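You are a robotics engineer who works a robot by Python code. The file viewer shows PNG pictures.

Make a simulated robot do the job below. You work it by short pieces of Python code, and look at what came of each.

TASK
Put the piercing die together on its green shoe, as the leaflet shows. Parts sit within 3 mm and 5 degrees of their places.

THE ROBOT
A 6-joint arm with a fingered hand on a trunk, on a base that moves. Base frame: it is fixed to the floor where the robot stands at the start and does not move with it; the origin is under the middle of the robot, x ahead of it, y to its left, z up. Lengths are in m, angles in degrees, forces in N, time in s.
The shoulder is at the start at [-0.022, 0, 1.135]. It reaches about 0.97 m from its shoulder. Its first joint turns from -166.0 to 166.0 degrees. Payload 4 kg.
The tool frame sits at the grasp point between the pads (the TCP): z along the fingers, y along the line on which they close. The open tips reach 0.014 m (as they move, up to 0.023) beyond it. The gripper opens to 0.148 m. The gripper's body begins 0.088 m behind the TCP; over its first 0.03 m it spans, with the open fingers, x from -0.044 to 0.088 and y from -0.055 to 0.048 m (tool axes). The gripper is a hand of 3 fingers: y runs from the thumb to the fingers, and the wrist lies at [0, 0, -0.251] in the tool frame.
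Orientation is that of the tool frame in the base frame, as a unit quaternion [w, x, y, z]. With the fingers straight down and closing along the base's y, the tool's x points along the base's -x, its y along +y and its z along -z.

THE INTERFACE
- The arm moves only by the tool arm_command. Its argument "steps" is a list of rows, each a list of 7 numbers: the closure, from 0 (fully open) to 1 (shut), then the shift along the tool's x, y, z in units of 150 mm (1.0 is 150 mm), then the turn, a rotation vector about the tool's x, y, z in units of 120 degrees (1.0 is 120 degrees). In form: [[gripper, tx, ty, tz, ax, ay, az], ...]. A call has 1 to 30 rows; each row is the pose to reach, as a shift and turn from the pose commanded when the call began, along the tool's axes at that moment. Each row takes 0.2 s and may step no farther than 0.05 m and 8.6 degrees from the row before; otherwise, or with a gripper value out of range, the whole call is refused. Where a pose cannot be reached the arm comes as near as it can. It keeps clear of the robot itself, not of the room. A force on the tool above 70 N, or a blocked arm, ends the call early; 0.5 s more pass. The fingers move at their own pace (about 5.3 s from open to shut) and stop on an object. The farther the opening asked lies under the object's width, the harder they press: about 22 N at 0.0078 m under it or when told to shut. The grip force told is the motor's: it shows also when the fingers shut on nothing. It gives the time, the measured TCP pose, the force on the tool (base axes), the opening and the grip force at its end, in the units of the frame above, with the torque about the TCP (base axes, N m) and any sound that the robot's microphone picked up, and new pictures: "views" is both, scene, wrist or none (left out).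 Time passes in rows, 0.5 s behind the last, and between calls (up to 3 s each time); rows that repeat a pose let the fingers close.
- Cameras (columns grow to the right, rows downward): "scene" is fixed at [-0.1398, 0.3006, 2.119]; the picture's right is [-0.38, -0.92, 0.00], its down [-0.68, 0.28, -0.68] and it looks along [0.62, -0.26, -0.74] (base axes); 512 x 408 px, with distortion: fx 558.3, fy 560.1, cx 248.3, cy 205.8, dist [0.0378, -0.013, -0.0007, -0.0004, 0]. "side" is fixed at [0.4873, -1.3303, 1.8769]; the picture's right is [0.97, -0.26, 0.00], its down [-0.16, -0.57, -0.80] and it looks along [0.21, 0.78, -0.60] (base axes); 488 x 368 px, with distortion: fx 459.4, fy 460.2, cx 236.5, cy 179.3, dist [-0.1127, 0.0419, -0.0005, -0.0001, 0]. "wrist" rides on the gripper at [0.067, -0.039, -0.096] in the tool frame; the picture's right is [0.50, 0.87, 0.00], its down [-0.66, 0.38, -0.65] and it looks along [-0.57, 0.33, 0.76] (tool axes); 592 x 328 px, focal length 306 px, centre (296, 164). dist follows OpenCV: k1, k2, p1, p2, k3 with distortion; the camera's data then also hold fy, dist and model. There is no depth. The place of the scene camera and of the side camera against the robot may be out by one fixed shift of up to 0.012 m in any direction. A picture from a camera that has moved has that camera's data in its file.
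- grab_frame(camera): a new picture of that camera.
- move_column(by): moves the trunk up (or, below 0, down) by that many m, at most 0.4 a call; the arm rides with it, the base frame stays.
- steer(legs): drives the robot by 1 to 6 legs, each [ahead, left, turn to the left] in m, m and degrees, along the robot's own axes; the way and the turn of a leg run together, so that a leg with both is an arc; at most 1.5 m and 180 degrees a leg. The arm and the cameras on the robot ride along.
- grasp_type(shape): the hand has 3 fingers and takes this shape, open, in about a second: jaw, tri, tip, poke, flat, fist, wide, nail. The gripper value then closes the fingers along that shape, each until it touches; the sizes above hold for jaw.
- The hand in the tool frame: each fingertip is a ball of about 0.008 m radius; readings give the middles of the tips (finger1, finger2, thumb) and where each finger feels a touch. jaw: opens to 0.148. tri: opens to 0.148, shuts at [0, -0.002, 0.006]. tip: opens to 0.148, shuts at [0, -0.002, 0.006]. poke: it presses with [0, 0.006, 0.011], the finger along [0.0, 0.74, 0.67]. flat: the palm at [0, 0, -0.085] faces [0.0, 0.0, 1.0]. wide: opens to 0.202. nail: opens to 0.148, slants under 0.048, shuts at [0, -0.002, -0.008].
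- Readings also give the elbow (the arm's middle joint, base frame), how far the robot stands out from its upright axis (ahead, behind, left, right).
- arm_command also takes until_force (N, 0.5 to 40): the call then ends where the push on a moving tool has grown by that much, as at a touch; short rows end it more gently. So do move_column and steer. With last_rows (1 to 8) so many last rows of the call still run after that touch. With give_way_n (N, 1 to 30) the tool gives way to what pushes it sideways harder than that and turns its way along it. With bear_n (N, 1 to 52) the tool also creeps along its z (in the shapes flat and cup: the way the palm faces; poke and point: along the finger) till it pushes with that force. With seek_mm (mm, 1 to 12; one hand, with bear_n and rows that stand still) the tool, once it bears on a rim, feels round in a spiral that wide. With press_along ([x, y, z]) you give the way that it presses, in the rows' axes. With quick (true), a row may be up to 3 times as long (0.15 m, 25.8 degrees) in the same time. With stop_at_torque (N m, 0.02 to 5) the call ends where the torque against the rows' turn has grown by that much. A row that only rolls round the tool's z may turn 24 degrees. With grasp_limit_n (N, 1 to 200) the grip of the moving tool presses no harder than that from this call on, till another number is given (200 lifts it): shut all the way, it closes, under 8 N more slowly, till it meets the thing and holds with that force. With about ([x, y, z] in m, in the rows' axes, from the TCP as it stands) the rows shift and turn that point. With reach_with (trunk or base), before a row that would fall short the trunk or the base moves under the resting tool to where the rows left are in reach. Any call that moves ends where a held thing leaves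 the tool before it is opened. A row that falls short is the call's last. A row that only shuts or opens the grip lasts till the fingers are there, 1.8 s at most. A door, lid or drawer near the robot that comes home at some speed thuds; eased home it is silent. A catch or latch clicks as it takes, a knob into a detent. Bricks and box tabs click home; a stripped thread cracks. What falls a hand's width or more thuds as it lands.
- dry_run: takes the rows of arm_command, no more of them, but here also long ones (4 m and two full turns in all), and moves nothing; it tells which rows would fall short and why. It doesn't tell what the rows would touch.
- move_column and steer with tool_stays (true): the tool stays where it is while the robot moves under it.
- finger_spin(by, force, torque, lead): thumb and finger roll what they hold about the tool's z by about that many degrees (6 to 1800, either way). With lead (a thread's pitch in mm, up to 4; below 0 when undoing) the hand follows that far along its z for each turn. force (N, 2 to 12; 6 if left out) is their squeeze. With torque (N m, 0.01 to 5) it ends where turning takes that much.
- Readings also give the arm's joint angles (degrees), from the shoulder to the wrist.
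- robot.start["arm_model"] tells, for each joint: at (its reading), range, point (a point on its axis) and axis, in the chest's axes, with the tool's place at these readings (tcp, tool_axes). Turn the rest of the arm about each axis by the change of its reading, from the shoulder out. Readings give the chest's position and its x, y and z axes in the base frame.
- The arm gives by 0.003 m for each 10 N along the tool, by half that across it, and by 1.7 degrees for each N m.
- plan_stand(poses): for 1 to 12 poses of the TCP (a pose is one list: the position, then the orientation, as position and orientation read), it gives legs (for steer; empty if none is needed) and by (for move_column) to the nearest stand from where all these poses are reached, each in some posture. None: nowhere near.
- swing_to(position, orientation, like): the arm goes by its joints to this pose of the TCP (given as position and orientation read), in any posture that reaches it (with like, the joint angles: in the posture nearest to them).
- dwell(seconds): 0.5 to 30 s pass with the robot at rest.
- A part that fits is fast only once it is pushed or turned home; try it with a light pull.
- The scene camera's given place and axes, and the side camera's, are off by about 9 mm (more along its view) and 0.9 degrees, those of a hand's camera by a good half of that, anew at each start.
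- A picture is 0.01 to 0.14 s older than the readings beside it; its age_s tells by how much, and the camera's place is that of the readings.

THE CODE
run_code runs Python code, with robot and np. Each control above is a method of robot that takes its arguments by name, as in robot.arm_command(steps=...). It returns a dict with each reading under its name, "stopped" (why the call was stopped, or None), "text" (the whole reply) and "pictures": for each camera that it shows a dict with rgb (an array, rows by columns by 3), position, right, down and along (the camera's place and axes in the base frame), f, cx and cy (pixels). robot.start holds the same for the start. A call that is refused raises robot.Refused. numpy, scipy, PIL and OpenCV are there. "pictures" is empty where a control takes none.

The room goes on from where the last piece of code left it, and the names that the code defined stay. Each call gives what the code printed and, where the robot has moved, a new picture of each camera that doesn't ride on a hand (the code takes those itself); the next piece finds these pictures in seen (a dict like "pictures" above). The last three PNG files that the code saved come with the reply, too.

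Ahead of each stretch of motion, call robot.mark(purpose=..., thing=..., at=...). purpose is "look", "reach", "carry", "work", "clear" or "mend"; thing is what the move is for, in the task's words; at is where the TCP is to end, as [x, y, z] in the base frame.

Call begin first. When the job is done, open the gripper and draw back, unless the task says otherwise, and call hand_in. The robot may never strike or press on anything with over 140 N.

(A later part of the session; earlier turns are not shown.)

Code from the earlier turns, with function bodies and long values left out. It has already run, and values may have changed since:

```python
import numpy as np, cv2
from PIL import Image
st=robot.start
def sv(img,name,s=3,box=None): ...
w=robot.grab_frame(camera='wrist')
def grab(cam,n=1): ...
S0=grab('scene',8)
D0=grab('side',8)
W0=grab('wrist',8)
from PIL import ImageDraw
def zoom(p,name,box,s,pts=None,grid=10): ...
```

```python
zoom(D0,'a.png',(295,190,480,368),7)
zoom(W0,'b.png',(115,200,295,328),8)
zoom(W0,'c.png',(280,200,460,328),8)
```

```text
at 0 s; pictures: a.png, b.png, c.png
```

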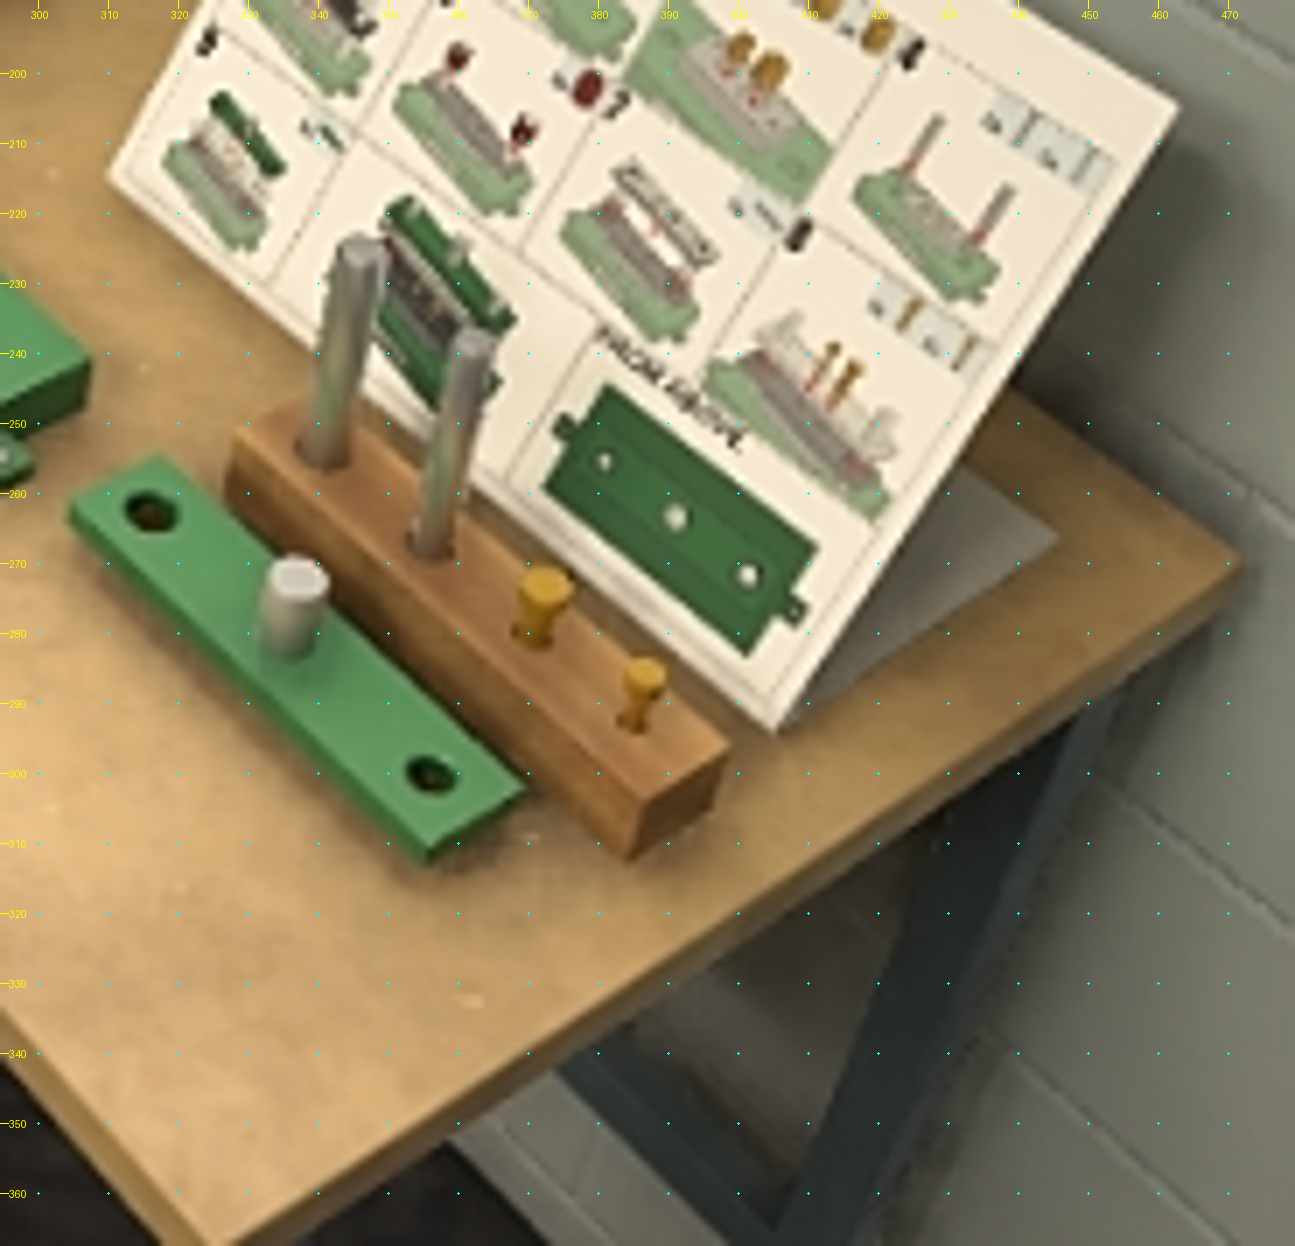

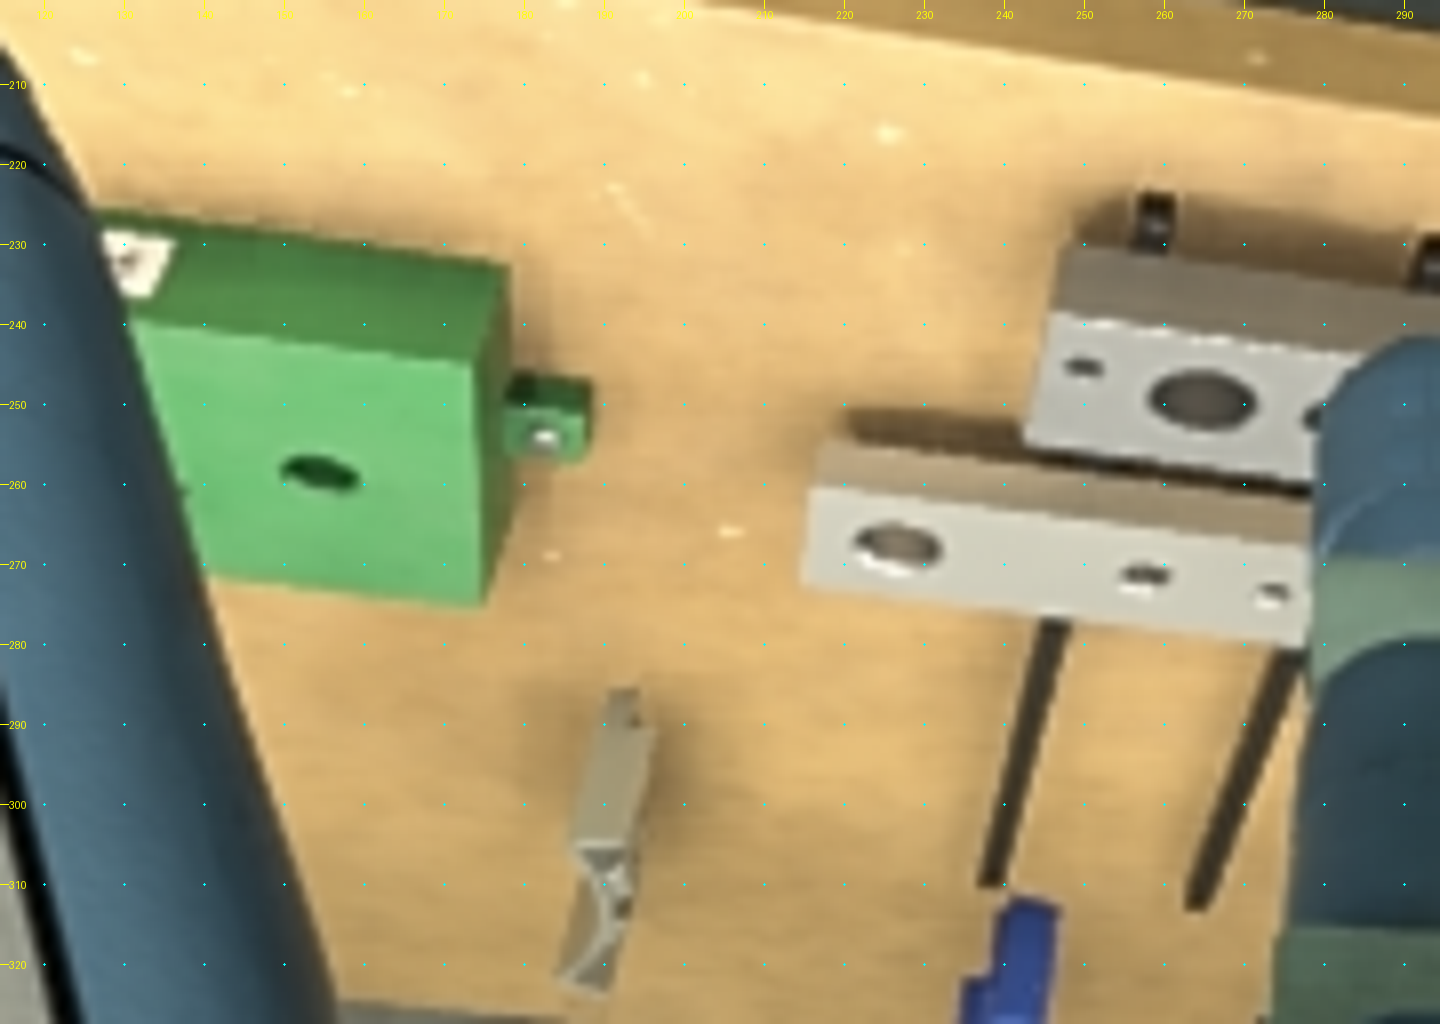

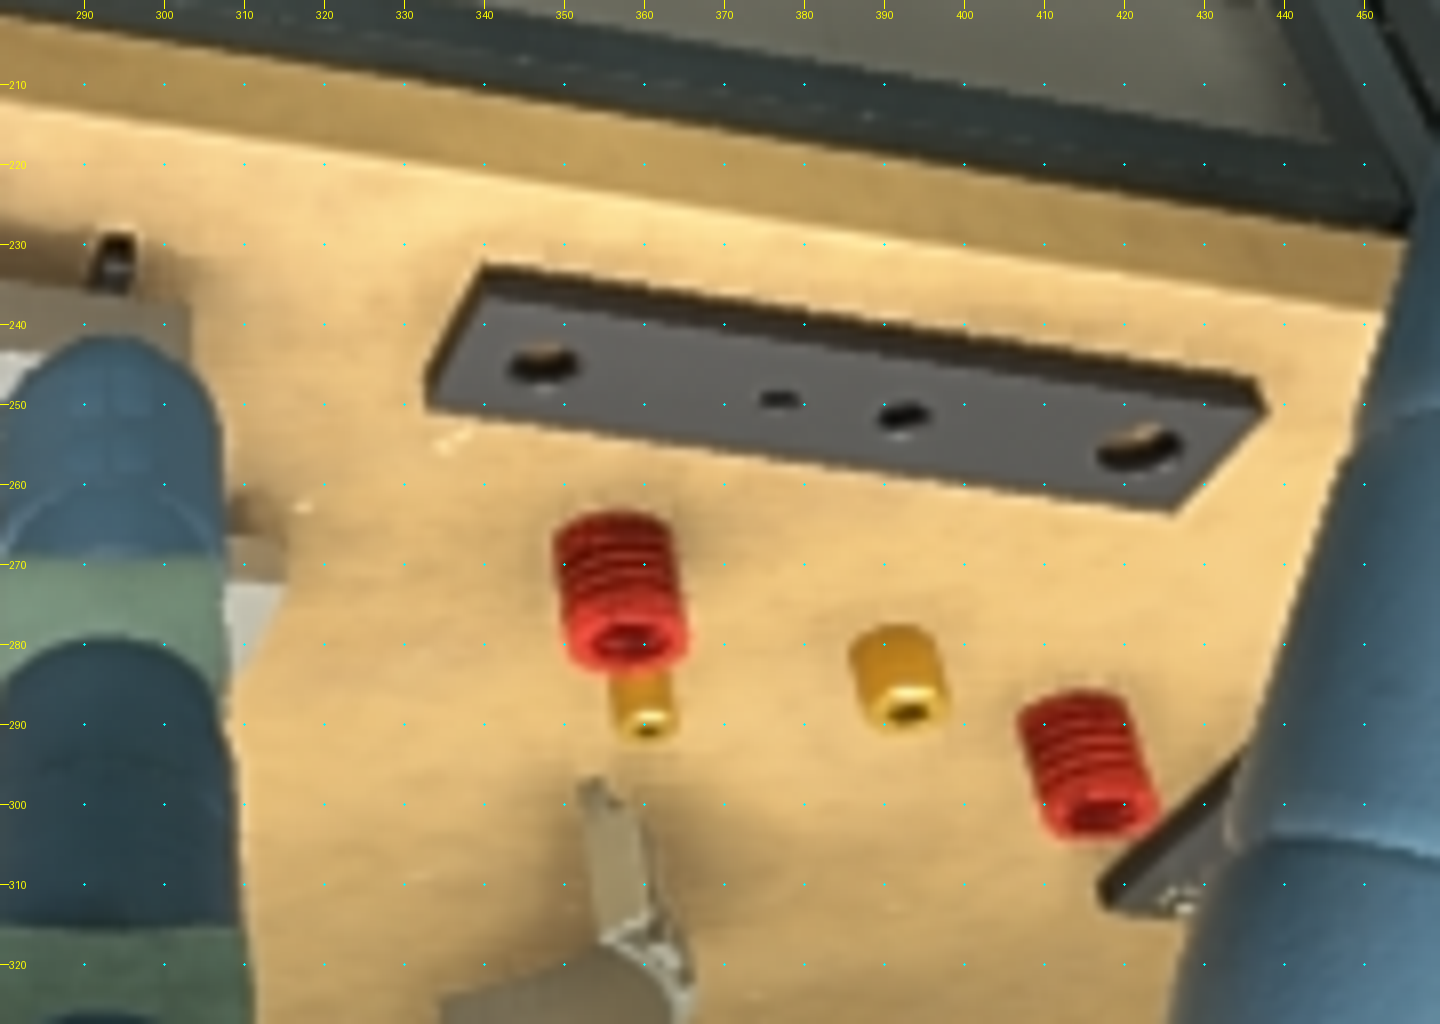

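```python
from scipy.spatial.transform import Rotation as Rot
from scipy.optimize import least_squares
np.set_printoptions(precision=4,suppress=True,linewidth=160)
ZB={'A':('S',65,205,7),'B':('S',245,95,9),'C':('D',140,115,8),'D':('D',295,190,7),'E':('W0',115,200,8),'F':('W0',280,200,8),'G':('S',225,25,9),'H':('D',300,130,8),'I':('S',0,0,3)}
raw='''shoe_LF B92,958 C980,675 E485,604
shoe_LN B330,1156 C751,773 E472,363
shoe_RN B865,803 C1101,1130
shoe_RF B625,620 C1345,1012
shoe_hL B298,994 C918,771 E319,472
shoe_hR B663,762 C1162,1007
tab_shoeLN B330,1215 C753,822 E510,266
tab_shoeRN B862,853 C1101,1183
dow_L B352,885 C1002,781
dow_R B605,798 C1091,932
earL B178,1109 E545,437
die_LF A1037,455 C457,474
die_LN A1124,546 C353,514
die_RN A1353,384 C472,640 E1051,311
die_RF A1264,299 C582,598 E1023,441
die_dL A1076,457 C445,492
die_hL A1155,444 C442,531
die_hR A1227,396 C480,571 E1202,400
die_dR A1301,368 C497,613 E1083,367
hol_LF A779,377 C585,375
hol_LN A857,462 C492,405 F288,585
hol_RN A1291,177 C730,640 E810,486
hol_RF A1212,103 C828,600 E800,586
hol_pL A869,383 C563,410
hol_hL A1001,299 C630,477 E1272,594
hol_hR A1072,254 C671,514 E1145,577
hol_pR A1204,171 C750,590 E897,548
str_LF A429,965 C152,253 F1174,514
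str_LN A511,1070 C65,281 F1269,411
str_RN A1010,718 C251,490 F479,292
str_RF A927,625 C343,455 F426,408
str_pL A526,972 C128,286 F1139,449
str_hL A688,860 C184,349 F903,416
str_hR A769,804 C214,385 F779,399
str_pR A914,706 C272,446 F544,364
spr_A A646,594 C391,298 F627,640
spr_B A132,747 C342,113 F1099,813
bus_big A357,698 C360,207 F907,711
bus_small A485,544 C473,254 F648,728
top_LF B750,580 D160,455
top_LN B856,655 D68,505
top_RN B1263,392 D428,850
top_RF B1160,316 D526,790
top_pL B852,585 D151,511
top_pR B1168,382 D430,775
shank B1026,405 D298,577
pil_1 B787,165 D362,255
pil_2 B914,92 D472,346
pun_1 B998,215 D545,585
pun_2 B1096,155 D645,674
rack_1 B757,415 D322,450
rack_2 B882,342 D431,543
rack_3 B993,272 D533,635
rack_4 B1088,213 D633,722
rack_LN B742,478 D230,437
rack_RN B1188,225 D640,797
tab_RN I1316,480 D215,1245
leafBL B182,662 D106,178
leafBR B972,180 D775,733
leafTR G944,55 D1181,105
leafTL G75,497 H422,58
tab_s1 A1227,87 E731,531 C897,659
tab_s2 E888,133 C490,770 A1467,400
tab_s3 B662,1181 C755,1012'''
OBS=[]
for l in raw.split('\n'):
    t=l.split()
    for o in t[1:]:
        c,x0,y0,s=ZB[o[0]]; X,Y=map(float,o[1:].split(','))
        OBS.append((t[0],c,np.array([x0+X/s-.5,y0+Y/s-.5])))
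def camR(p):
    R=np.array([p['right'],p['down'],p['along']]).T
    u,_,vt=np.linalg.svd(R); return u@vt
def mkcam(p,d=np.zeros(6)):
    R=camR(p)
    return dict(R=R@Rot.from_rotvec(d[3:6]).as_matrix(),t=np.array(p['position'])+R@d[:3],fx=p['f'],fy=p.get('fy',p['f']),cx=p['cx']-(0 if 'dist' in p else .5),cy=p['cy']-(0 if 'dist' in p else .5),dist=np.array(p.get('dist',np.zeros(5))))
def proj(c,P):
    P=np.atleast_2d(P); q=(P-c['t'])@c['R']; x=q[:,0]/q[:,2]; y=q[:,1]/q[:,2]
    k1,k2,p1,p2,k3=c['dist']; r2=x*x+y*y; g=1+k1*r2+k2*r2*r2+k3*r2**3
    xd=x*g+2*p1*x*y+p2*(r2+2*x*x); yd=y*g+p1*(r2+2*y*y)+2*p2*x*y
    return np.c_[c['fx']*xd+c['cx'],c['fy']*yd+c['cy']]
def ray(c,uv):
    K=np.array([[c['fx'],0,c['cx']],[0,c['fy'],c['cy']],[0,0,1]])
    n=cv2.undistortPoints(np.array(uv,float).reshape(-1,1,2),K,c['dist']).reshape(-1,2)
    d=np.c_[n,np.ones(len(n))]@c['R'].T; return d/np.linalg.norm(d,axis=1)[:,None]
def onz(c,uv,z):
    d=ray(c,uv); return (c['t']+d*((z-c['t'][2])/d[:,2])[:,None]).squeeze()
def tri(lst):
    A=np.zeros((3,3));b=np.zeros(3)
    for c,uv in lst:
        d=ray(c,uv)[0]; M=np.eye(3)-np.outer(d,d); A+=M; b+=M@c['t']
    return np.linalg.solve(A,b)
PIC={'S':S0,'D':D0,'W0':W0}
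def BA(verbose=True):
    global CAL,PT,CAM
    names=[]
    for n,c,uv in OBS:
        if n not in names: names.append(n)
    names=[n for n in names if sum(o[0]==n for o in OBS)>1]
    c0={k:mkcam(p) for k,p in PIC.items()}
    P0=np.array([tri([(c0[c],uv) for m,c,uv in OBS if m==n]) for n in names])
    idx={n:i for i,n in enumerate(names)}
    per={k:([idx[n] for n,c,uv in OBS if c==k and n in idx],np.array([uv for n,c,uv in OBS if c==k and n in idx])) for k in PIC}
    per={k:v for k,v in per.items() if len(v[0])}
    wk=[k for k in per if k[0]=='W']
    groups={}
    for n in names:
        if '_' in n: groups.setdefault(n.split('_')[0],[]).append(idx[n])
    nc=18+6*len(wk)
    def cams(x):
        C={'S':mkcam(PIC['S'],x[0:6]),'D':mkcam(PIC['D'],x[6:12])}
        for i,k in enumerate(wk): C[k]=mkcam(PIC[k],x[12:18]+x[18+6*i:24+6*i])
        return C
    def f(x):
        C=cams(x); P=x[nc:].reshape(-1,3); r=[]
        for k,(ii,uv) in per.items(): r.append(((proj(C[k],P[ii])-uv)/(0.35 if k in('S','D','W0') else 0.5)).ravel())
        r.append(x[0:6]/np.array([.009]*3+[.01]*3)); r.append(x[6:12]/np.array([.009]*3+[.01]*3)); r.append(x[12:18]/np.array([.003]*3+[.006]*3))
        r.append(x[18:nc]/np.tile([.0003]*3+[.001]*3,len(wk)))
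        for g,ii in groups.items(): r.append((P[ii,2]-P[ii,2].mean())/.0004)
        return np.concatenate(r)
    s=least_squares(f,np.r_[np.zeros(nc),P0.ravel()],loss='soft_l1',f_scale=2,x_scale=0.01)
    CAL=s.x[:nc]; CAM=cams(s.x); PT=dict(zip(names,s.x[nc:].reshape(-1,3)))
    print('cal',CAL.reshape(-1,6))
    for k,(ii,uv) in per.items():
        e=np.linalg.norm(proj(CAM[k],s.x[nc:].reshape(-1,3)[ii])-uv,axis=1); print(k,'rms %.2f max %.2f'%(np.sqrt((e**2).mean()),e.max()),names[ii[e.argmax()]])
    if verbose:
        for n in names: print(n,PT[n])
BA()
```

```text
cal [[-0.0105  0.009  -0.0004 -0.0053  0.0011  0.0077]
 [ 0.0081 -0.005   0.0053  0.0035  0.0005  0.0081]
 [-0.0012 -0.0008 -0.0014  0.0059 -0.0025 -0.0024]
 [-0.     -0.     -0.      0.0001 -0.0001 -0.0001]]
S rms 0.30 max 1.03 rack_LN
D rms 0.27 max 0.98 rack_LN
W0 rms 0.19 max 0.49 str_LN
shoe_LF [ 0.9086 -0.1429  0.8735]
shoe_LN [ 0.7963 -0.1782  0.8735]
shoe_RN [ 0.8691 -0.4159  0.8735]
shoe_RF [ 0.9824 -0.3818  0.8735]
shoe_hL [ 0.8646 -0.1989  0.8737]
shoe_hR [ 0.9139 -0.3606  0.8736]
tab_shoeLN [ 0.7965 -0.1777  0.8437]
tab_shoeRN [ 0.8706 -0.4181  0.8439]
dow_L [ 0.8905 -0.23    0.8884]
dow_R [ 0.8948 -0.327   0.8883]
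earL [ 0.8491 -0.1487  0.8553]
die_LF [0.7181 0.0631 0.8764]
die_LN [0.6656 0.047  0.8763]
die_RN [ 0.7001 -0.0628  0.8764]
die_RF [ 0.7536 -0.0467  0.8765]
die_dL [0.7106 0.0498 0.8765]
die_hL [0.7038 0.0196 0.8765]
die_hR [ 0.7143 -0.015   0.8765]
die_dR [ 0.7157 -0.047   0.8766]
hol_LF [0.7981 0.1421 0.8688]
hol_LN [0.7476 0.1271 0.8688]
hol_RN [ 0.8129 -0.0837  0.869 ]
hol_RF [ 0.8627 -0.0683  0.869 ]
hol_pL [0.7808 0.1109 0.8689]
hol_hL [0.7996 0.0484 0.8689]
hol_hR [0.8102 0.0139 0.8689]
hol_pR [ 0.8304 -0.0518  0.869 ]
str_LF [0.61   0.3341 0.8544]
str_LN [0.5605 0.3182 0.8544]
str_RN [0.6257 0.1085 0.8541]
str_RF [0.6745 0.1248 0.8544]
str_pL [0.593  0.3033 0.8543]
str_hL [0.6133 0.2374 0.8543]
str_hR [0.6237 0.2034 0.8543]
str_pR [0.6426 0.1407 0.8543]
spr_A [0.7165 0.2207 0.8744]
spr_B [0.7258 0.4113 0.8744]
bus_big [0.7207 0.3313 0.8644]
bus_small [0.7687 0.2702 0.8644]
top_LF [ 0.9917 -0.4378  0.8653]
top_LN [ 0.9421 -0.454   0.8653]
top_RN [ 1.0076 -0.6634  0.8653]
top_RF [ 1.0584 -0.649   0.8654]
top_pL [ 0.9743 -0.469   0.8655]
top_pR [ 1.0248 -0.6316  0.8655]
shank [ 0.9998 -0.5504  0.903 ]
pil_1 [ 1.0536 -0.4709  0.9962]
pil_2 [ 1.0719 -0.532   0.9962]
pun_1 [ 1.0896 -0.5892  0.9108]
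pun_2 [ 1.1056 -0.6416  0.9107]
rack_1 [ 1.0519 -0.4706  0.8828]
rack_2 [ 1.0715 -0.5334  0.8827]
rack_3 [ 1.089  -0.591   0.8828]
rack_4 [ 1.1057 -0.6427  0.8827]
rack_LN [ 1.0198 -0.4492  0.8827]
rack_RN [ 1.0887 -0.6764  0.8826]
tab_RN [ 0.8674 -0.7842  0.8434]
leafBL [ 1.0511 -0.2395  0.8459]
leafBR [ 1.1811 -0.6402  0.8456]
leafTR [ 1.3252 -0.5934  1.1082]
leafTL [ 1.1964 -0.1924  1.1066]
tab_s1 [ 0.8894 -0.0855  0.8436]
tab_s2 [ 0.6971 -0.112   0.8436]
tab_s3 [ 0.7677 -0.2877  0.8435]
at 0 s; pictures: none, as the robot has not moved
```

```python
TH=np.radians(17.2); U=np.array([np.cos(TH),np.sin(TH),0]); V=np.array([-np.sin(TH),np.cos(TH),0]); Z=np.array([0,0,1.])
O=np.array([0.889,-0.280,0.844]); RB=np.c_[U,V,Z]
def toB(P): return (np.array(P)-O)@RB*1000
def frB(u,v=None,z=None):
    b=np.array(u,float) if v is None else np.array([u,v,z],float)
    return O+b@RB.T/1000
for n in PT: print(n,toB(PT[n]).round(1))
print('robot',toB([0,0,0]),'tcp',toB(st['position']))
for n,(X,Y),z in [('blue1',(404,652),.88),('blue2',(495,552),.88),('arcR',(675,548),.88),('arcR2',(615,497),.88),('arcL',(343,787),.88),('arcL2',(232,673),.88),('rail1',(700,855),.855),('rail1b',(472,620),.855),('rail2',(762,812),.855),('rail2b',(531,587),.855),('jig',(135,910),.85),('jig2',(293,1141),.85),('edge',(900,770),.844)]:
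    print(n,toB(onz(CAM['S'],(X/3-.5,Y/3-.5),z)).round(0))
print('bin',toB(onz(CAM['S'],(1090/3,660/3),.25)),toB(onz(CAM['S'],(1040/3,715/3),0)))
```

```text
shoe_LF [ 59.3 125.1  29.5]
shoe_LN [-58.4 124.7  29.5]
shoe_RN [ -59.2 -123.9   29.5]
shoe_RF [  59.1 -124.9   29.5]
shoe_hL [ 0.7 84.7 29.7]
shoe_hR [ -0.1 -84.3  29.6]
tab_shoeLN [-58.1 125.1  -0.3]
tab_shoeRN [ -58.4 -126.5   -0.1]
dow_L [16.2 47.4 44.4]
dow_R [ -8.3 -46.6  44.3]
earL [  0.7 137.2  11.3]
die_LF [-61.8 378.3  32.4]
die_LN [-116.7  378.4   32.3]
die_RN [-116.2  263.3   32.4]
die_RF [-60.4 262.9  32.5]
die_dL [-72.9 367.8  32.5]
die_hL [-88.3 340.9  32.5]
die_hR [-88.6 304.8  32.5]
die_dR [-96.6 273.8  32.6]
hol_LF [ 38.  430.1  24.8]
hol_LN [-14.7 430.7  24.8]
hol_RN [-14.6 210.1  25. ]
hol_RF [ 37.5 210.   25. ]
hol_pL [ 12.3 405.4  24.9]
hol_hL [ 11.7 340.2  24.9]
hol_hR [ 11.6 304.1  24.9]
hol_pR [ 11.4 235.3  25. ]
str_LF [-84.9 669.1  10.4]
str_LN [-136.9  668.6   10.4]
str_RN [-136.7  449.    10.1]
str_RF [-85.2 450.2  10.4]
str_pL [-110.3  644.7   10.3]
str_hL [-110.4  575.8   10.3]
str_hR [-110.5  540.2   10.3]
str_pR [-110.9  474.7   10.3]
spr_A [-16.8 529.3  30.4]
spr_B [ 48.5 708.6  30.4]
bus_big [ 20.  633.8  20.4]
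bus_small [ 47.8 561.2  20.4]
top_LF [  51.5 -181.1   21.3]
top_LN [  -0.7 -182.    21.3]
top_RN [  -0.1 -401.3   21.3]
top_RF [  52.7 -402.6   21.4]
top_pL [  25.6 -205.8   21.5]
top_pR [  25.8 -376.1   21.5]
shank [  25.9 -291.    59. ]
pil_1 [ 100.8 -231.   152.2]
pil_2 [ 100.2 -294.8  152.2]
pun_1 [ 100.2 -354.7   66.8]
pun_2 [ 100.  -409.4   66.7]
rack_1 [  99.3 -230.3   38.8]
rack_2 [  99.4 -296.    38.7]
rack_3 [  99.1 -356.2   38.8]
rack_4 [  99.8 -410.5   38.7]
rack_LN [  74.9 -200.3   38.7]
rack_RN [  73.5 -437.8   38.6]
tab_RN [-169.7 -475.3   -0.6]
leafBL [166.8  -9.2   1.9]
leafBR [ 172.5 -430.4    1.6]
leafTR [ 324.  -428.3  264.2]
leafTL [319.5  -7.2 262.6]
tab_s1 [ 57.9 185.7  -0.4]
tab_s2 [-133.7  217.2   -0.4]
tab_s3 [-118.1   28.6   -0.5]
robot [-766.4442  530.3624 -844.    ] tcp [-543.0937  265.7835  289.1   ]
blue1 [233. 441.  36.]
blue2 [289. 296.  36.]
arcR [174. 151.  36.]
arcR2 [274. 153.  36.]
arcL [130. 571.  36.]
arcL2 [317. 582.  36.]
rail1 [-124.  359.   11.]
rail1b [246. 357.  11.]
rail2 [-124.  285.   11.]
rail2b [245. 285.  11.]
jig [154. 771.   6.]
jig2 [-123.  772.    6.]
edge [-165.  149.   -0.]
bin [  99.8366 -538.8358 -594.    ] [ 194.6435 -579.2716 -844.    ]
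at 0 s; pictures: none, as the robot has not moved
```

```python
def Rpsi(psi):
    a=TH+np.radians(psi); y=np.array([np.cos(a),np.sin(a),0]); z=-Z; return np.c_[np.cross(y,z),y,z]
def quat(R):
    q=Rot.from_matrix(R).as_quat(); return [q[3],q[0],q[1],q[2]]
def pose(u,v,z,psi=0): return [float(a) for a in list(frB(u,v,z))+quat(Rpsi(psi))]
sets={'left':[pose(-78,321,35),pose(0,0,60),pose(48,561,25),pose(20,634,25)],
'left+pil':[pose(-78,321,35),pose(0,0,60),pose(48,561,25),pose(20,634,25),pose(100,-295,190),pose(0,85,190)],
'left2':[pose(-120,560,20,180),pose(0,-85,200),pose(48,709,30),pose(0,0,60)],
'all-pun':[pose(-120,560,20,180),pose(0,-85,200),pose(48,709,30),pose(0,0,60),pose(100,-295,190)],
'right':[pose(100,-410,70),pose(100,-410,130),pose(0,20,200),pose(26,-291,60,-180)],
'all':[pose(100,-410,70),pose(48,709,30),pose(0,0,60)]}
for k,v in sets.items():
    r=robot.plan_stand(poses=v); print(k,r['text'])
def ony(c,uv,y):
    d=ray(c,uv)[0]; return c['t']+d*(y-c['t'][1])/d[1]
print('foot',onz(CAM['D'],(228/3,1020/3),0.02),'kneeL',ony(CAM['D'],(198/3,885/3),0.12),'kneeR',ony(CAM['D'],(187/3,1000/3),-0.15),'belly',ony(CAM['D'],(78/3,660/3),0))
zoom(D0,'a.png',(0,30,130,210),8)
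```

```text
left legs: [[0.375, -0.075, 0.0]]
by: 0.0
left+pil legs: [[0.525, -0.225, 0.0]]
by: 0.0
left2 legs: [[0.45, -0.075, 0.0]]
by: 0.0
all-pun legs: [[0.6, -0.15, 0.0], [0.0, 0.0, 15.0]]
by: -0.1
right legs: [[0.6, -0.45, 0.0]]
by: 0.0
all legs: [[0.75, -0.15, 0.0], [0.0, 0.0, 60.0]]
by: -0.2
foot [0.0886 0.0868 0.02  ] kneeL [0.1086 0.12   0.3031] kneeR [ 0.118  -0.15    0.3891] belly [0.098  0.     0.8453]
at 0 s; pictures: scene, side, a.png
```

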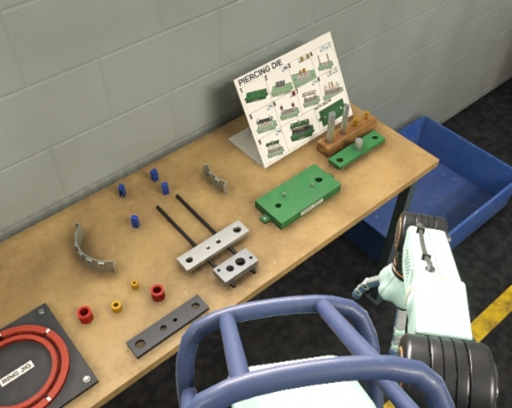

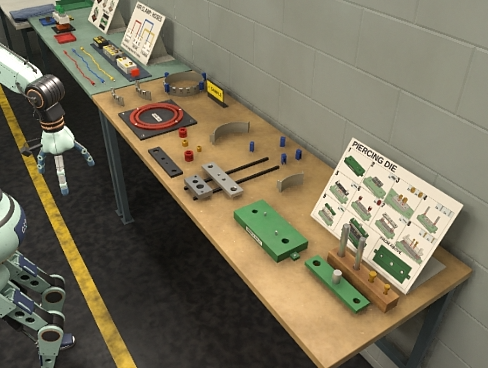

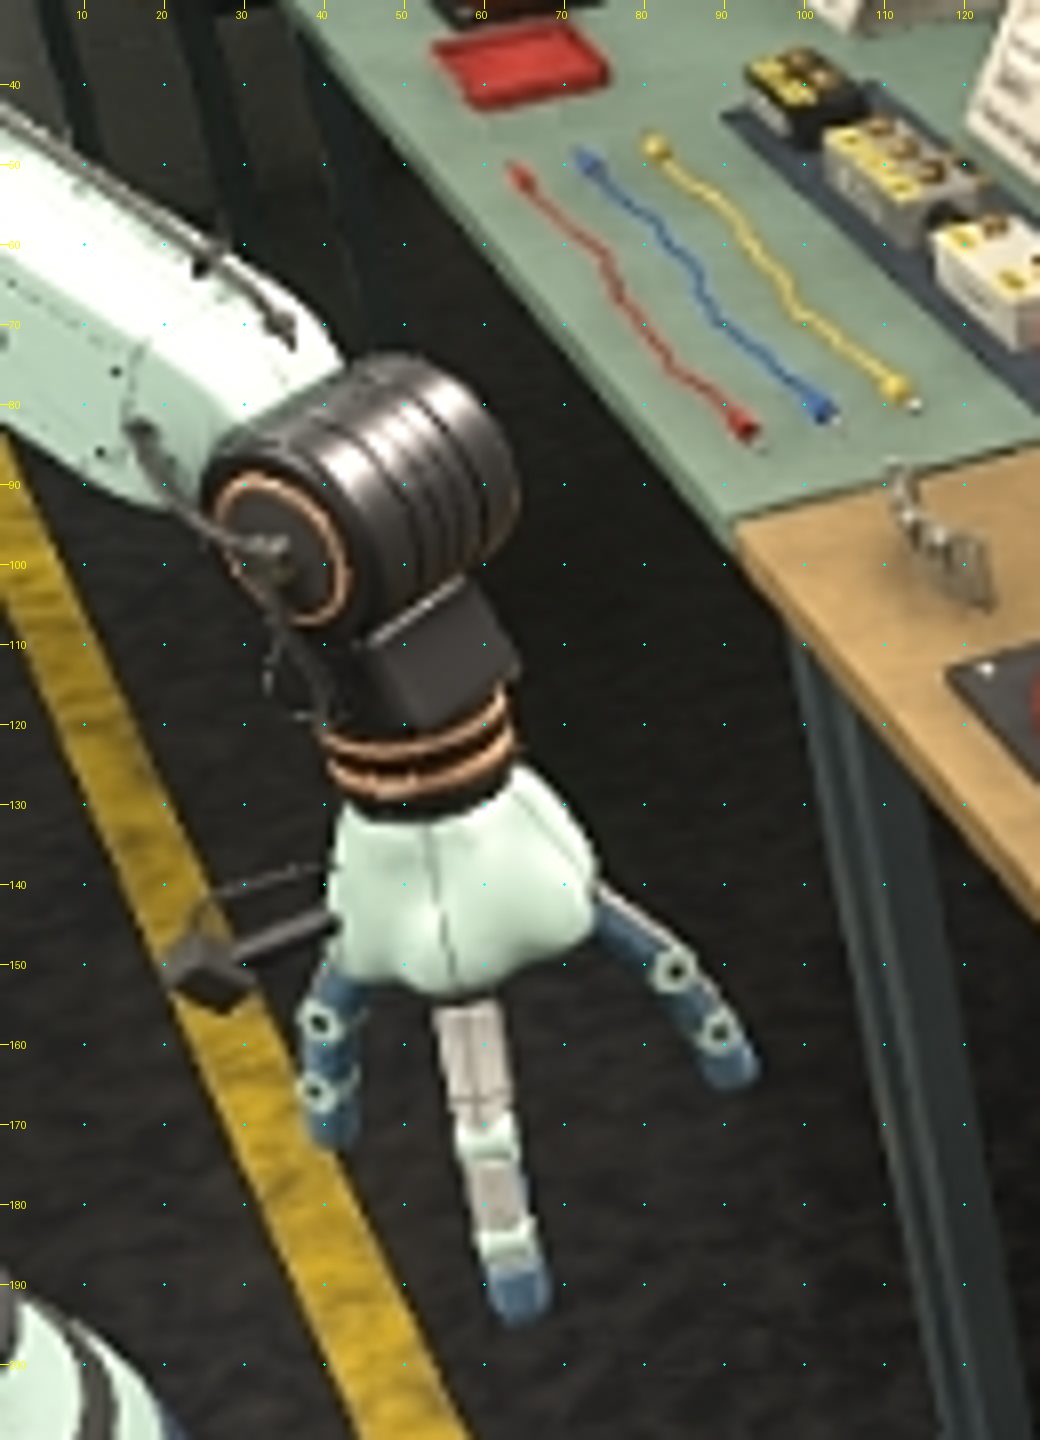

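```python
def Rq(q): return Rot.from_quat([q[1],q[2],q[3],q[0]]).as_matrix()
def row(g,p0,R0,p,R):
    return [float(g)]+[float(a) for a in R0.T@(p-p0)/.15]+[float(a) for a in np.degrees(Rot.from_matrix(R0.T@R).as_rotvec())/120]
p0=np.array(st['position']);R0=Rq(st['orientation'])
for az,z in [(-40,1.04),(50,.87),(25,.88)]:
  for d in ([.62,.66,.68,.70,.72,.76] if az!=25 else [.3,.34,.38]):
    p=np.array([-.022+d*np.cos(np.radians(az)),d*np.sin(np.radians(az)),z])
    r=robot.dry_run(steps=[row(0,p0,R0,np.array([.45,0,1.05]),Rpsi(0)),row(0,p0,R0,p,Rpsi(-17.2))])
    print(az,z,d,r['text'][:300].replace('\n',' | '))
```

```text
-40 1.04 0.62 every row is in reach | fingertips at the last pose, as now bent (base frame): [[0.493, -0.327, 1.034], [0.493, -0.469, 1.034], [0.37, -0.398, 1.034]]
-40 1.04 0.66 every row is in reach | fingertips at the last pose, as now bent (base frame): [[0.524, -0.352, 1.034], [0.524, -0.494, 1.034], [0.401, -0.423, 1.034]]
-40 1.04 0.68 every row is in reach | fingertips at the last pose, as now bent (base frame): [[0.539, -0.365, 1.034], [0.539, -0.507, 1.034], [0.416, -0.436, 1.034]]
-40 1.04 0.7 every row is in reach | fingertips at the last pose, as now bent (base frame): [[0.555, -0.378, 1.034], [0.555, -0.52, 1.034], [0.432, -0.449, 1.034]]
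-40 1.04 0.72 would fall short: row 2 (row 2: the arm is stretched; short by 0.016 m and 1.0 degrees; no clear posture reaches the last pose from here; it does with the base 0.1 m ahead and 0.0 to the left; it does with the tool turned by [-11.0, -11.0, 0.0] degrees about the base axes; with reach_with the robot 
-40 1.04 0.76 would fall short: row 2 (row 2: the arm is stretched; short by 0.068 m and 3.0 degrees; no clear posture reaches the last pose from here; it does with the base 0.2 m ahead and 0.0 to the left; it does with the tool turned by [-21.0, -21.0, 0.0] degrees about the base axes; with reach_with the robot 
50 0.87 0.62 every row is in reach | fingertips at the last pose, as now bent (base frame): [[0.417, 0.547, 0.864], [0.417, 0.405, 0.864], [0.294, 0.476, 0.864]]
50 0.87 0.66 every row is in reach | fingertips at the last pose, as now bent (base frame): [[0.443, 0.577, 0.864], [0.443, 0.435, 0.864], [0.32, 0.506, 0.864]]
50 0.87 0.68 every row is in reach | fingertips at the last pose, as now bent (base frame): [[0.456, 0.593, 0.864], [0.456, 0.451, 0.864], [0.333, 0.522, 0.864]]
50 0.87 0.7 every row is in reach | fingertips at the last pose, as now bent (base frame): [[0.469, 0.608, 0.864], [0.469, 0.466, 0.864], [0.346, 0.537, 0.864]]
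50 0.87 0.72 every row is in reach | fingertips at the last pose, as now bent (base frame): [[0.482, 0.623, 0.864], [0.481, 0.481, 0.864], [0.358, 0.552, 0.864]]
50 0.87 0.76 would fall short: row 2 (row 2: the arm is stretched; short by 0.05 m and 1.0 degrees; no clear posture reaches the last pose from here; it does with the base 0.071 m ahead and 0.071 to the left; it does with the tool turned by [30.0, 0.0, 0.0] degrees about the base axes; with reach_with the robot 
25 0.88 0.3 every row is in reach | fingertips at the last pose, as now bent (base frame): [[0.291, 0.199, 0.874], [0.291, 0.057, 0.874], [0.168, 0.128, 0.874]]
25 0.88 0.34 every row is in reach | fingertips at the last pose, as now bent (base frame): [[0.327, 0.216, 0.874], [0.327, 0.074, 0.874], [0.204, 0.145, 0.874]]
25 0.88 0.38 every row is in reach | fingertips at the last pose, as now bent (base frame): [[0.363, 0.232, 0.874], [0.363, 0.09, 0.874], [0.24, 0.161, 0.874]]
at 0 s; pictures: scene, side
```

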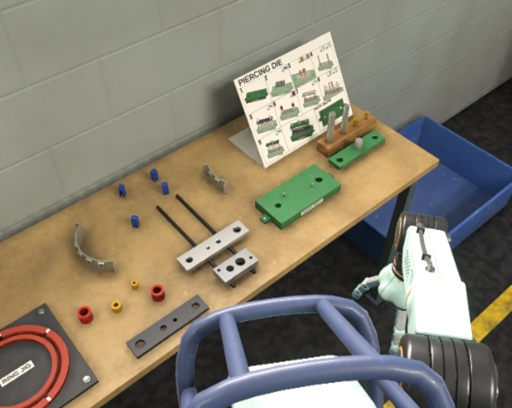

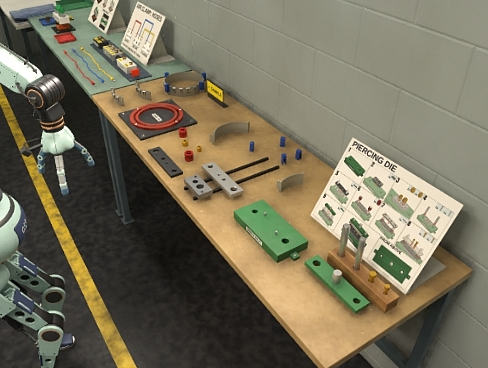

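```python
robot.mark(purpose='reach',thing='die block',at=[float(a) for a in frB(-78,321,35)])
r=robot.steer(legs=[[0.447,-0.336,17.3]])
print(r['text'])
print(toB(r['position']),toB(list(r['robot x, y, heading'][:2])+[0]))
W1=grab('wrist',4); PIC['W1']=W1
print({a:b for a,b in W1.items() if a!='rgb'})
zoom(W1,'a.png',(0,0,592,328),3,grid=20)
```

```text
time_s: 3.9
position: [0.8204, -0.3604, 1.1332]
orientation: [0.0, -0.15, 0.989, 0.0]
wrist_force: [-0.3, -0.2, -0.3]
ft_torque: [-0.04, 0.01, -0.03]
finger_gap: 0.1479
grasp_force: 0.1
shape: jaw
fingertips: [[0.0706, 0.0413, 0.0064], [-0.0714, 0.0402, 0.0056], [0.0003, -0.082, 0.0059]]
joint angles: [33.6, -5.8, 0.0, 117.1, 4.4, 62.8, -125.4]
elbow: [0.5094, -0.2626, 1.5098]
trunk travel left (down, up): [-0.283, 0.034]
robot x, y, heading: [0.4883, -0.2682, 17.5]
stands out: [0.374, 0.271, 0.352, 0.277]
chest position: [0.4387, -0.2846, 1.1382]
chest axes: [[0.9479, 0.2938, -0.123], [-0.296, 0.9552, 0.0002], [0.1176, 0.0362, 0.9924]]
[-89.307  -56.5188 289.2   ] [-379.2907  129.7625 -844.    ]
{'position': array([ 0.767 , -0.4159,  1.2282]), 'right': array([-0.7338,  0.6793, -0.0005]), 'down': array([0.5143, 0.556 , 0.6531]), 'along': array([ 0.4438,  0.4791, -0.7573]), 'f': 305.9, 'cx': 296.0, 'cy': 164.0, 'age_s': 0.032}
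at 4 s; pictures: scene, side, a.png
```

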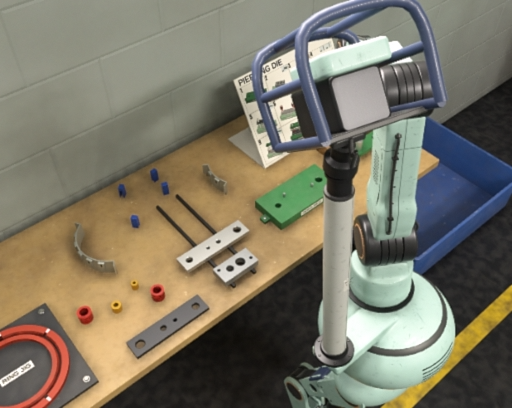

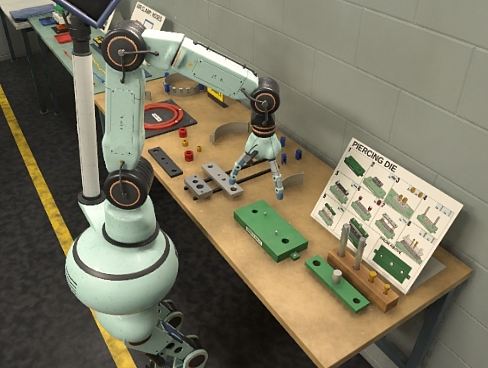

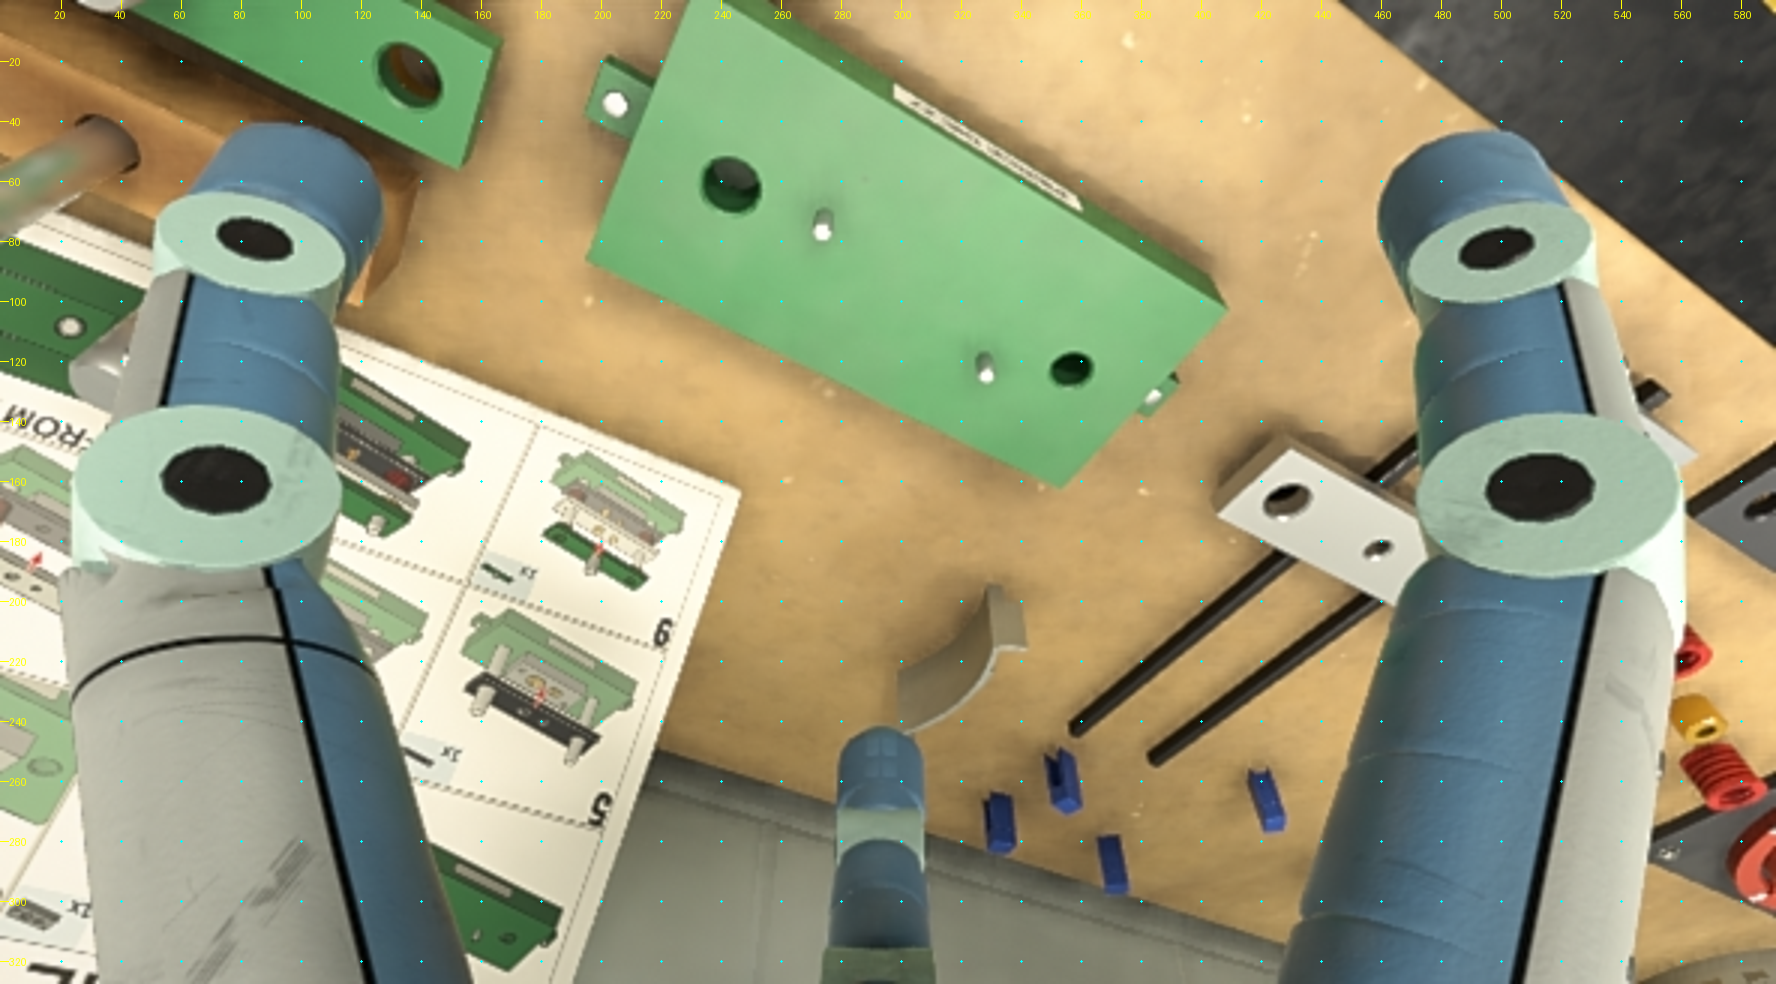

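```python
def addobs(k,txt,s=3,x0=0,y0=0):
    global OBS
    for t in txt.split(';'):
        n,xy=t.split(); X,Y=map(float,xy.split(','))
        OBS=[o for o in OBS if not(o[0]==n and o[1]==k)]
        OBS.append((n,k,np.array([x0+X/s-.5,y0+Y/s-.5])))
addobs('W1','shoe_RF 586,260;shoe_LF 1061,489;shoe_LN 1228,308;shoe_hL 1071,369;shoe_hR 731,184;dow_L 986,374;dow_R 822,231;earL 1154,396;hol_RN 1292,448;hol_RF 1216,514;hol_pR 1288,501;hol_hR 1378,549;top_LF 461,169;top_LN 503,43;top_pL 409,75;leafBL 741,490;tab_s1 1143,491;tab_shoeLN 1208,272')
BA(False)
for n in PT: print(n,toB(PT[n]).round(1))
def rot180(p,name,box,s):
    Image.fromarray(p['rgb']).crop(box).resize(((box[2]-box[0])*s,(box[3]-box[1])*s),Image.BICUBIC).rotate(180).save(name)
rot180(W1,'a.png',(100,110,260,280),8)
zoom(W1,'b.png',(185,0,420,170),7)
```

```text
cal [[-0.0048  0.0093  0.0021 -0.0083 -0.0025  0.0041]
 [ 0.0067 -0.0056  0.015   0.0037 -0.0033  0.0064]
 [-0.0005 -0.0015 -0.003   0.0082  0.0024 -0.0052]
 [ 0.     -0.      0.      0.0003  0.     -0.0003]
 [-0.      0.     -0.0001 -0.0002  0.      0.0001]]
S rms 0.32 max 1.05 rack_LN
D rms 0.31 max 1.03 top_LN
W0 rms 0.24 max 0.65 tab_shoeLN
W1 rms 0.44 max 0.98 top_LN
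shoe_LF [ 54.3 130.2  30.3]
shoe_LN [-63.7 129.6  30.5]
shoe_RN [ -63.5 -117.7   30.4]
shoe_RF [  54.9 -117.5   30.4]
shoe_hL [-4.7 90.1 30.6]
shoe_hR [ -5.  -78.2  30.5]
tab_shoeLN [-63.8 129.1   0.5]
tab_shoeRN [ -62.6 -120.2    0.7]
dow_L [10.6 52.6 44.9]
dow_R [-12.5 -40.5  44.9]
earL [ -5.8 143.   13.5]
die_LF [-68.1 381.6  33.5]
die_LN [-122.6  381.4   33.4]
die_RN [-121.7  266.9   33.5]
die_RF [-66.2 266.8  33.6]
die_dL [-79.1 371.1  33.6]
die_hL [-94.3 344.3  33.6]
die_hR [-94.3 308.3  33.6]
die_dR [-102.2  277.4   33.7]
hol_LF [ 31.  433.7  25.6]
hol_LN [-21.3 433.9  25.7]
hol_RN [-20.8 214.7  26. ]
hol_RF [ 31.2 214.5  25.8]
hol_pL [  5.6 409.   25.8]
hol_hL [  5.3 344.   25.8]
hol_hR [  5.4 308.   25.7]
hol_pR [  5.2 239.6  25.8]
str_LF [-92.3 671.   11.7]
str_LN [-144.   670.2   11.8]
str_RN [-142.8  451.5   11.4]
str_RF [-91.7 453.   11.7]
str_pL [-117.4  646.5   11.7]
str_hL [-117.2  577.9   11.7]
str_hR [-117.2  542.5   11.7]
str_pR [-117.4  477.3   11.6]
spr_A [-23.8 532.1  31.4]
spr_B [ 40.4 710.9  31.4]
bus_big [ 12.3 636.3  21.4]
bus_small [ 40.2 564.1  21.4]
top_LF [  47.5 -173.8   21.7]
top_LN [  -6.8 -172.7   21.6]
top_RN [  -3.4 -393.    21.6]
top_RF [  49.1 -394.1   21.8]
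top_pL [  21.3 -199.2   21.9]
top_pR [  22.2 -367.9   21.8]
shank [  22.  -283.3   59.2]
pil_1 [  96.4 -223.4  151.9]
pil_2 [  96.  -286.8  151.9]
pun_1 [  96.3 -346.3   66.7]
pun_2 [  96.2 -400.7   66.6]
rack_1 [  94.8 -222.6   38.9]
rack_2 [  95.2 -287.9   38.9]
rack_3 [  95.1 -347.7   38.9]
rack_4 [  96.  -401.7   38.8]
rack_LN [  70.4 -192.9   38.8]
rack_RN [  70.  -429.    38.7]
tab_RN [-171.9 -467.4    0.2]
leafBL [161.   -2.4   2.5]
leafBR [ 168.5 -421.2    1.6]
leafTR [ 319.5 -418.6  262.7]
leafTL [313.    0.  261.7]
tab_s1 [ 52.  190.2   0.2]
tab_s2 [-138.6  220.9    0.4]
tab_s3 [-122.6   33.6    0.3]
at 4 s; pictures: a.png, b.png
```

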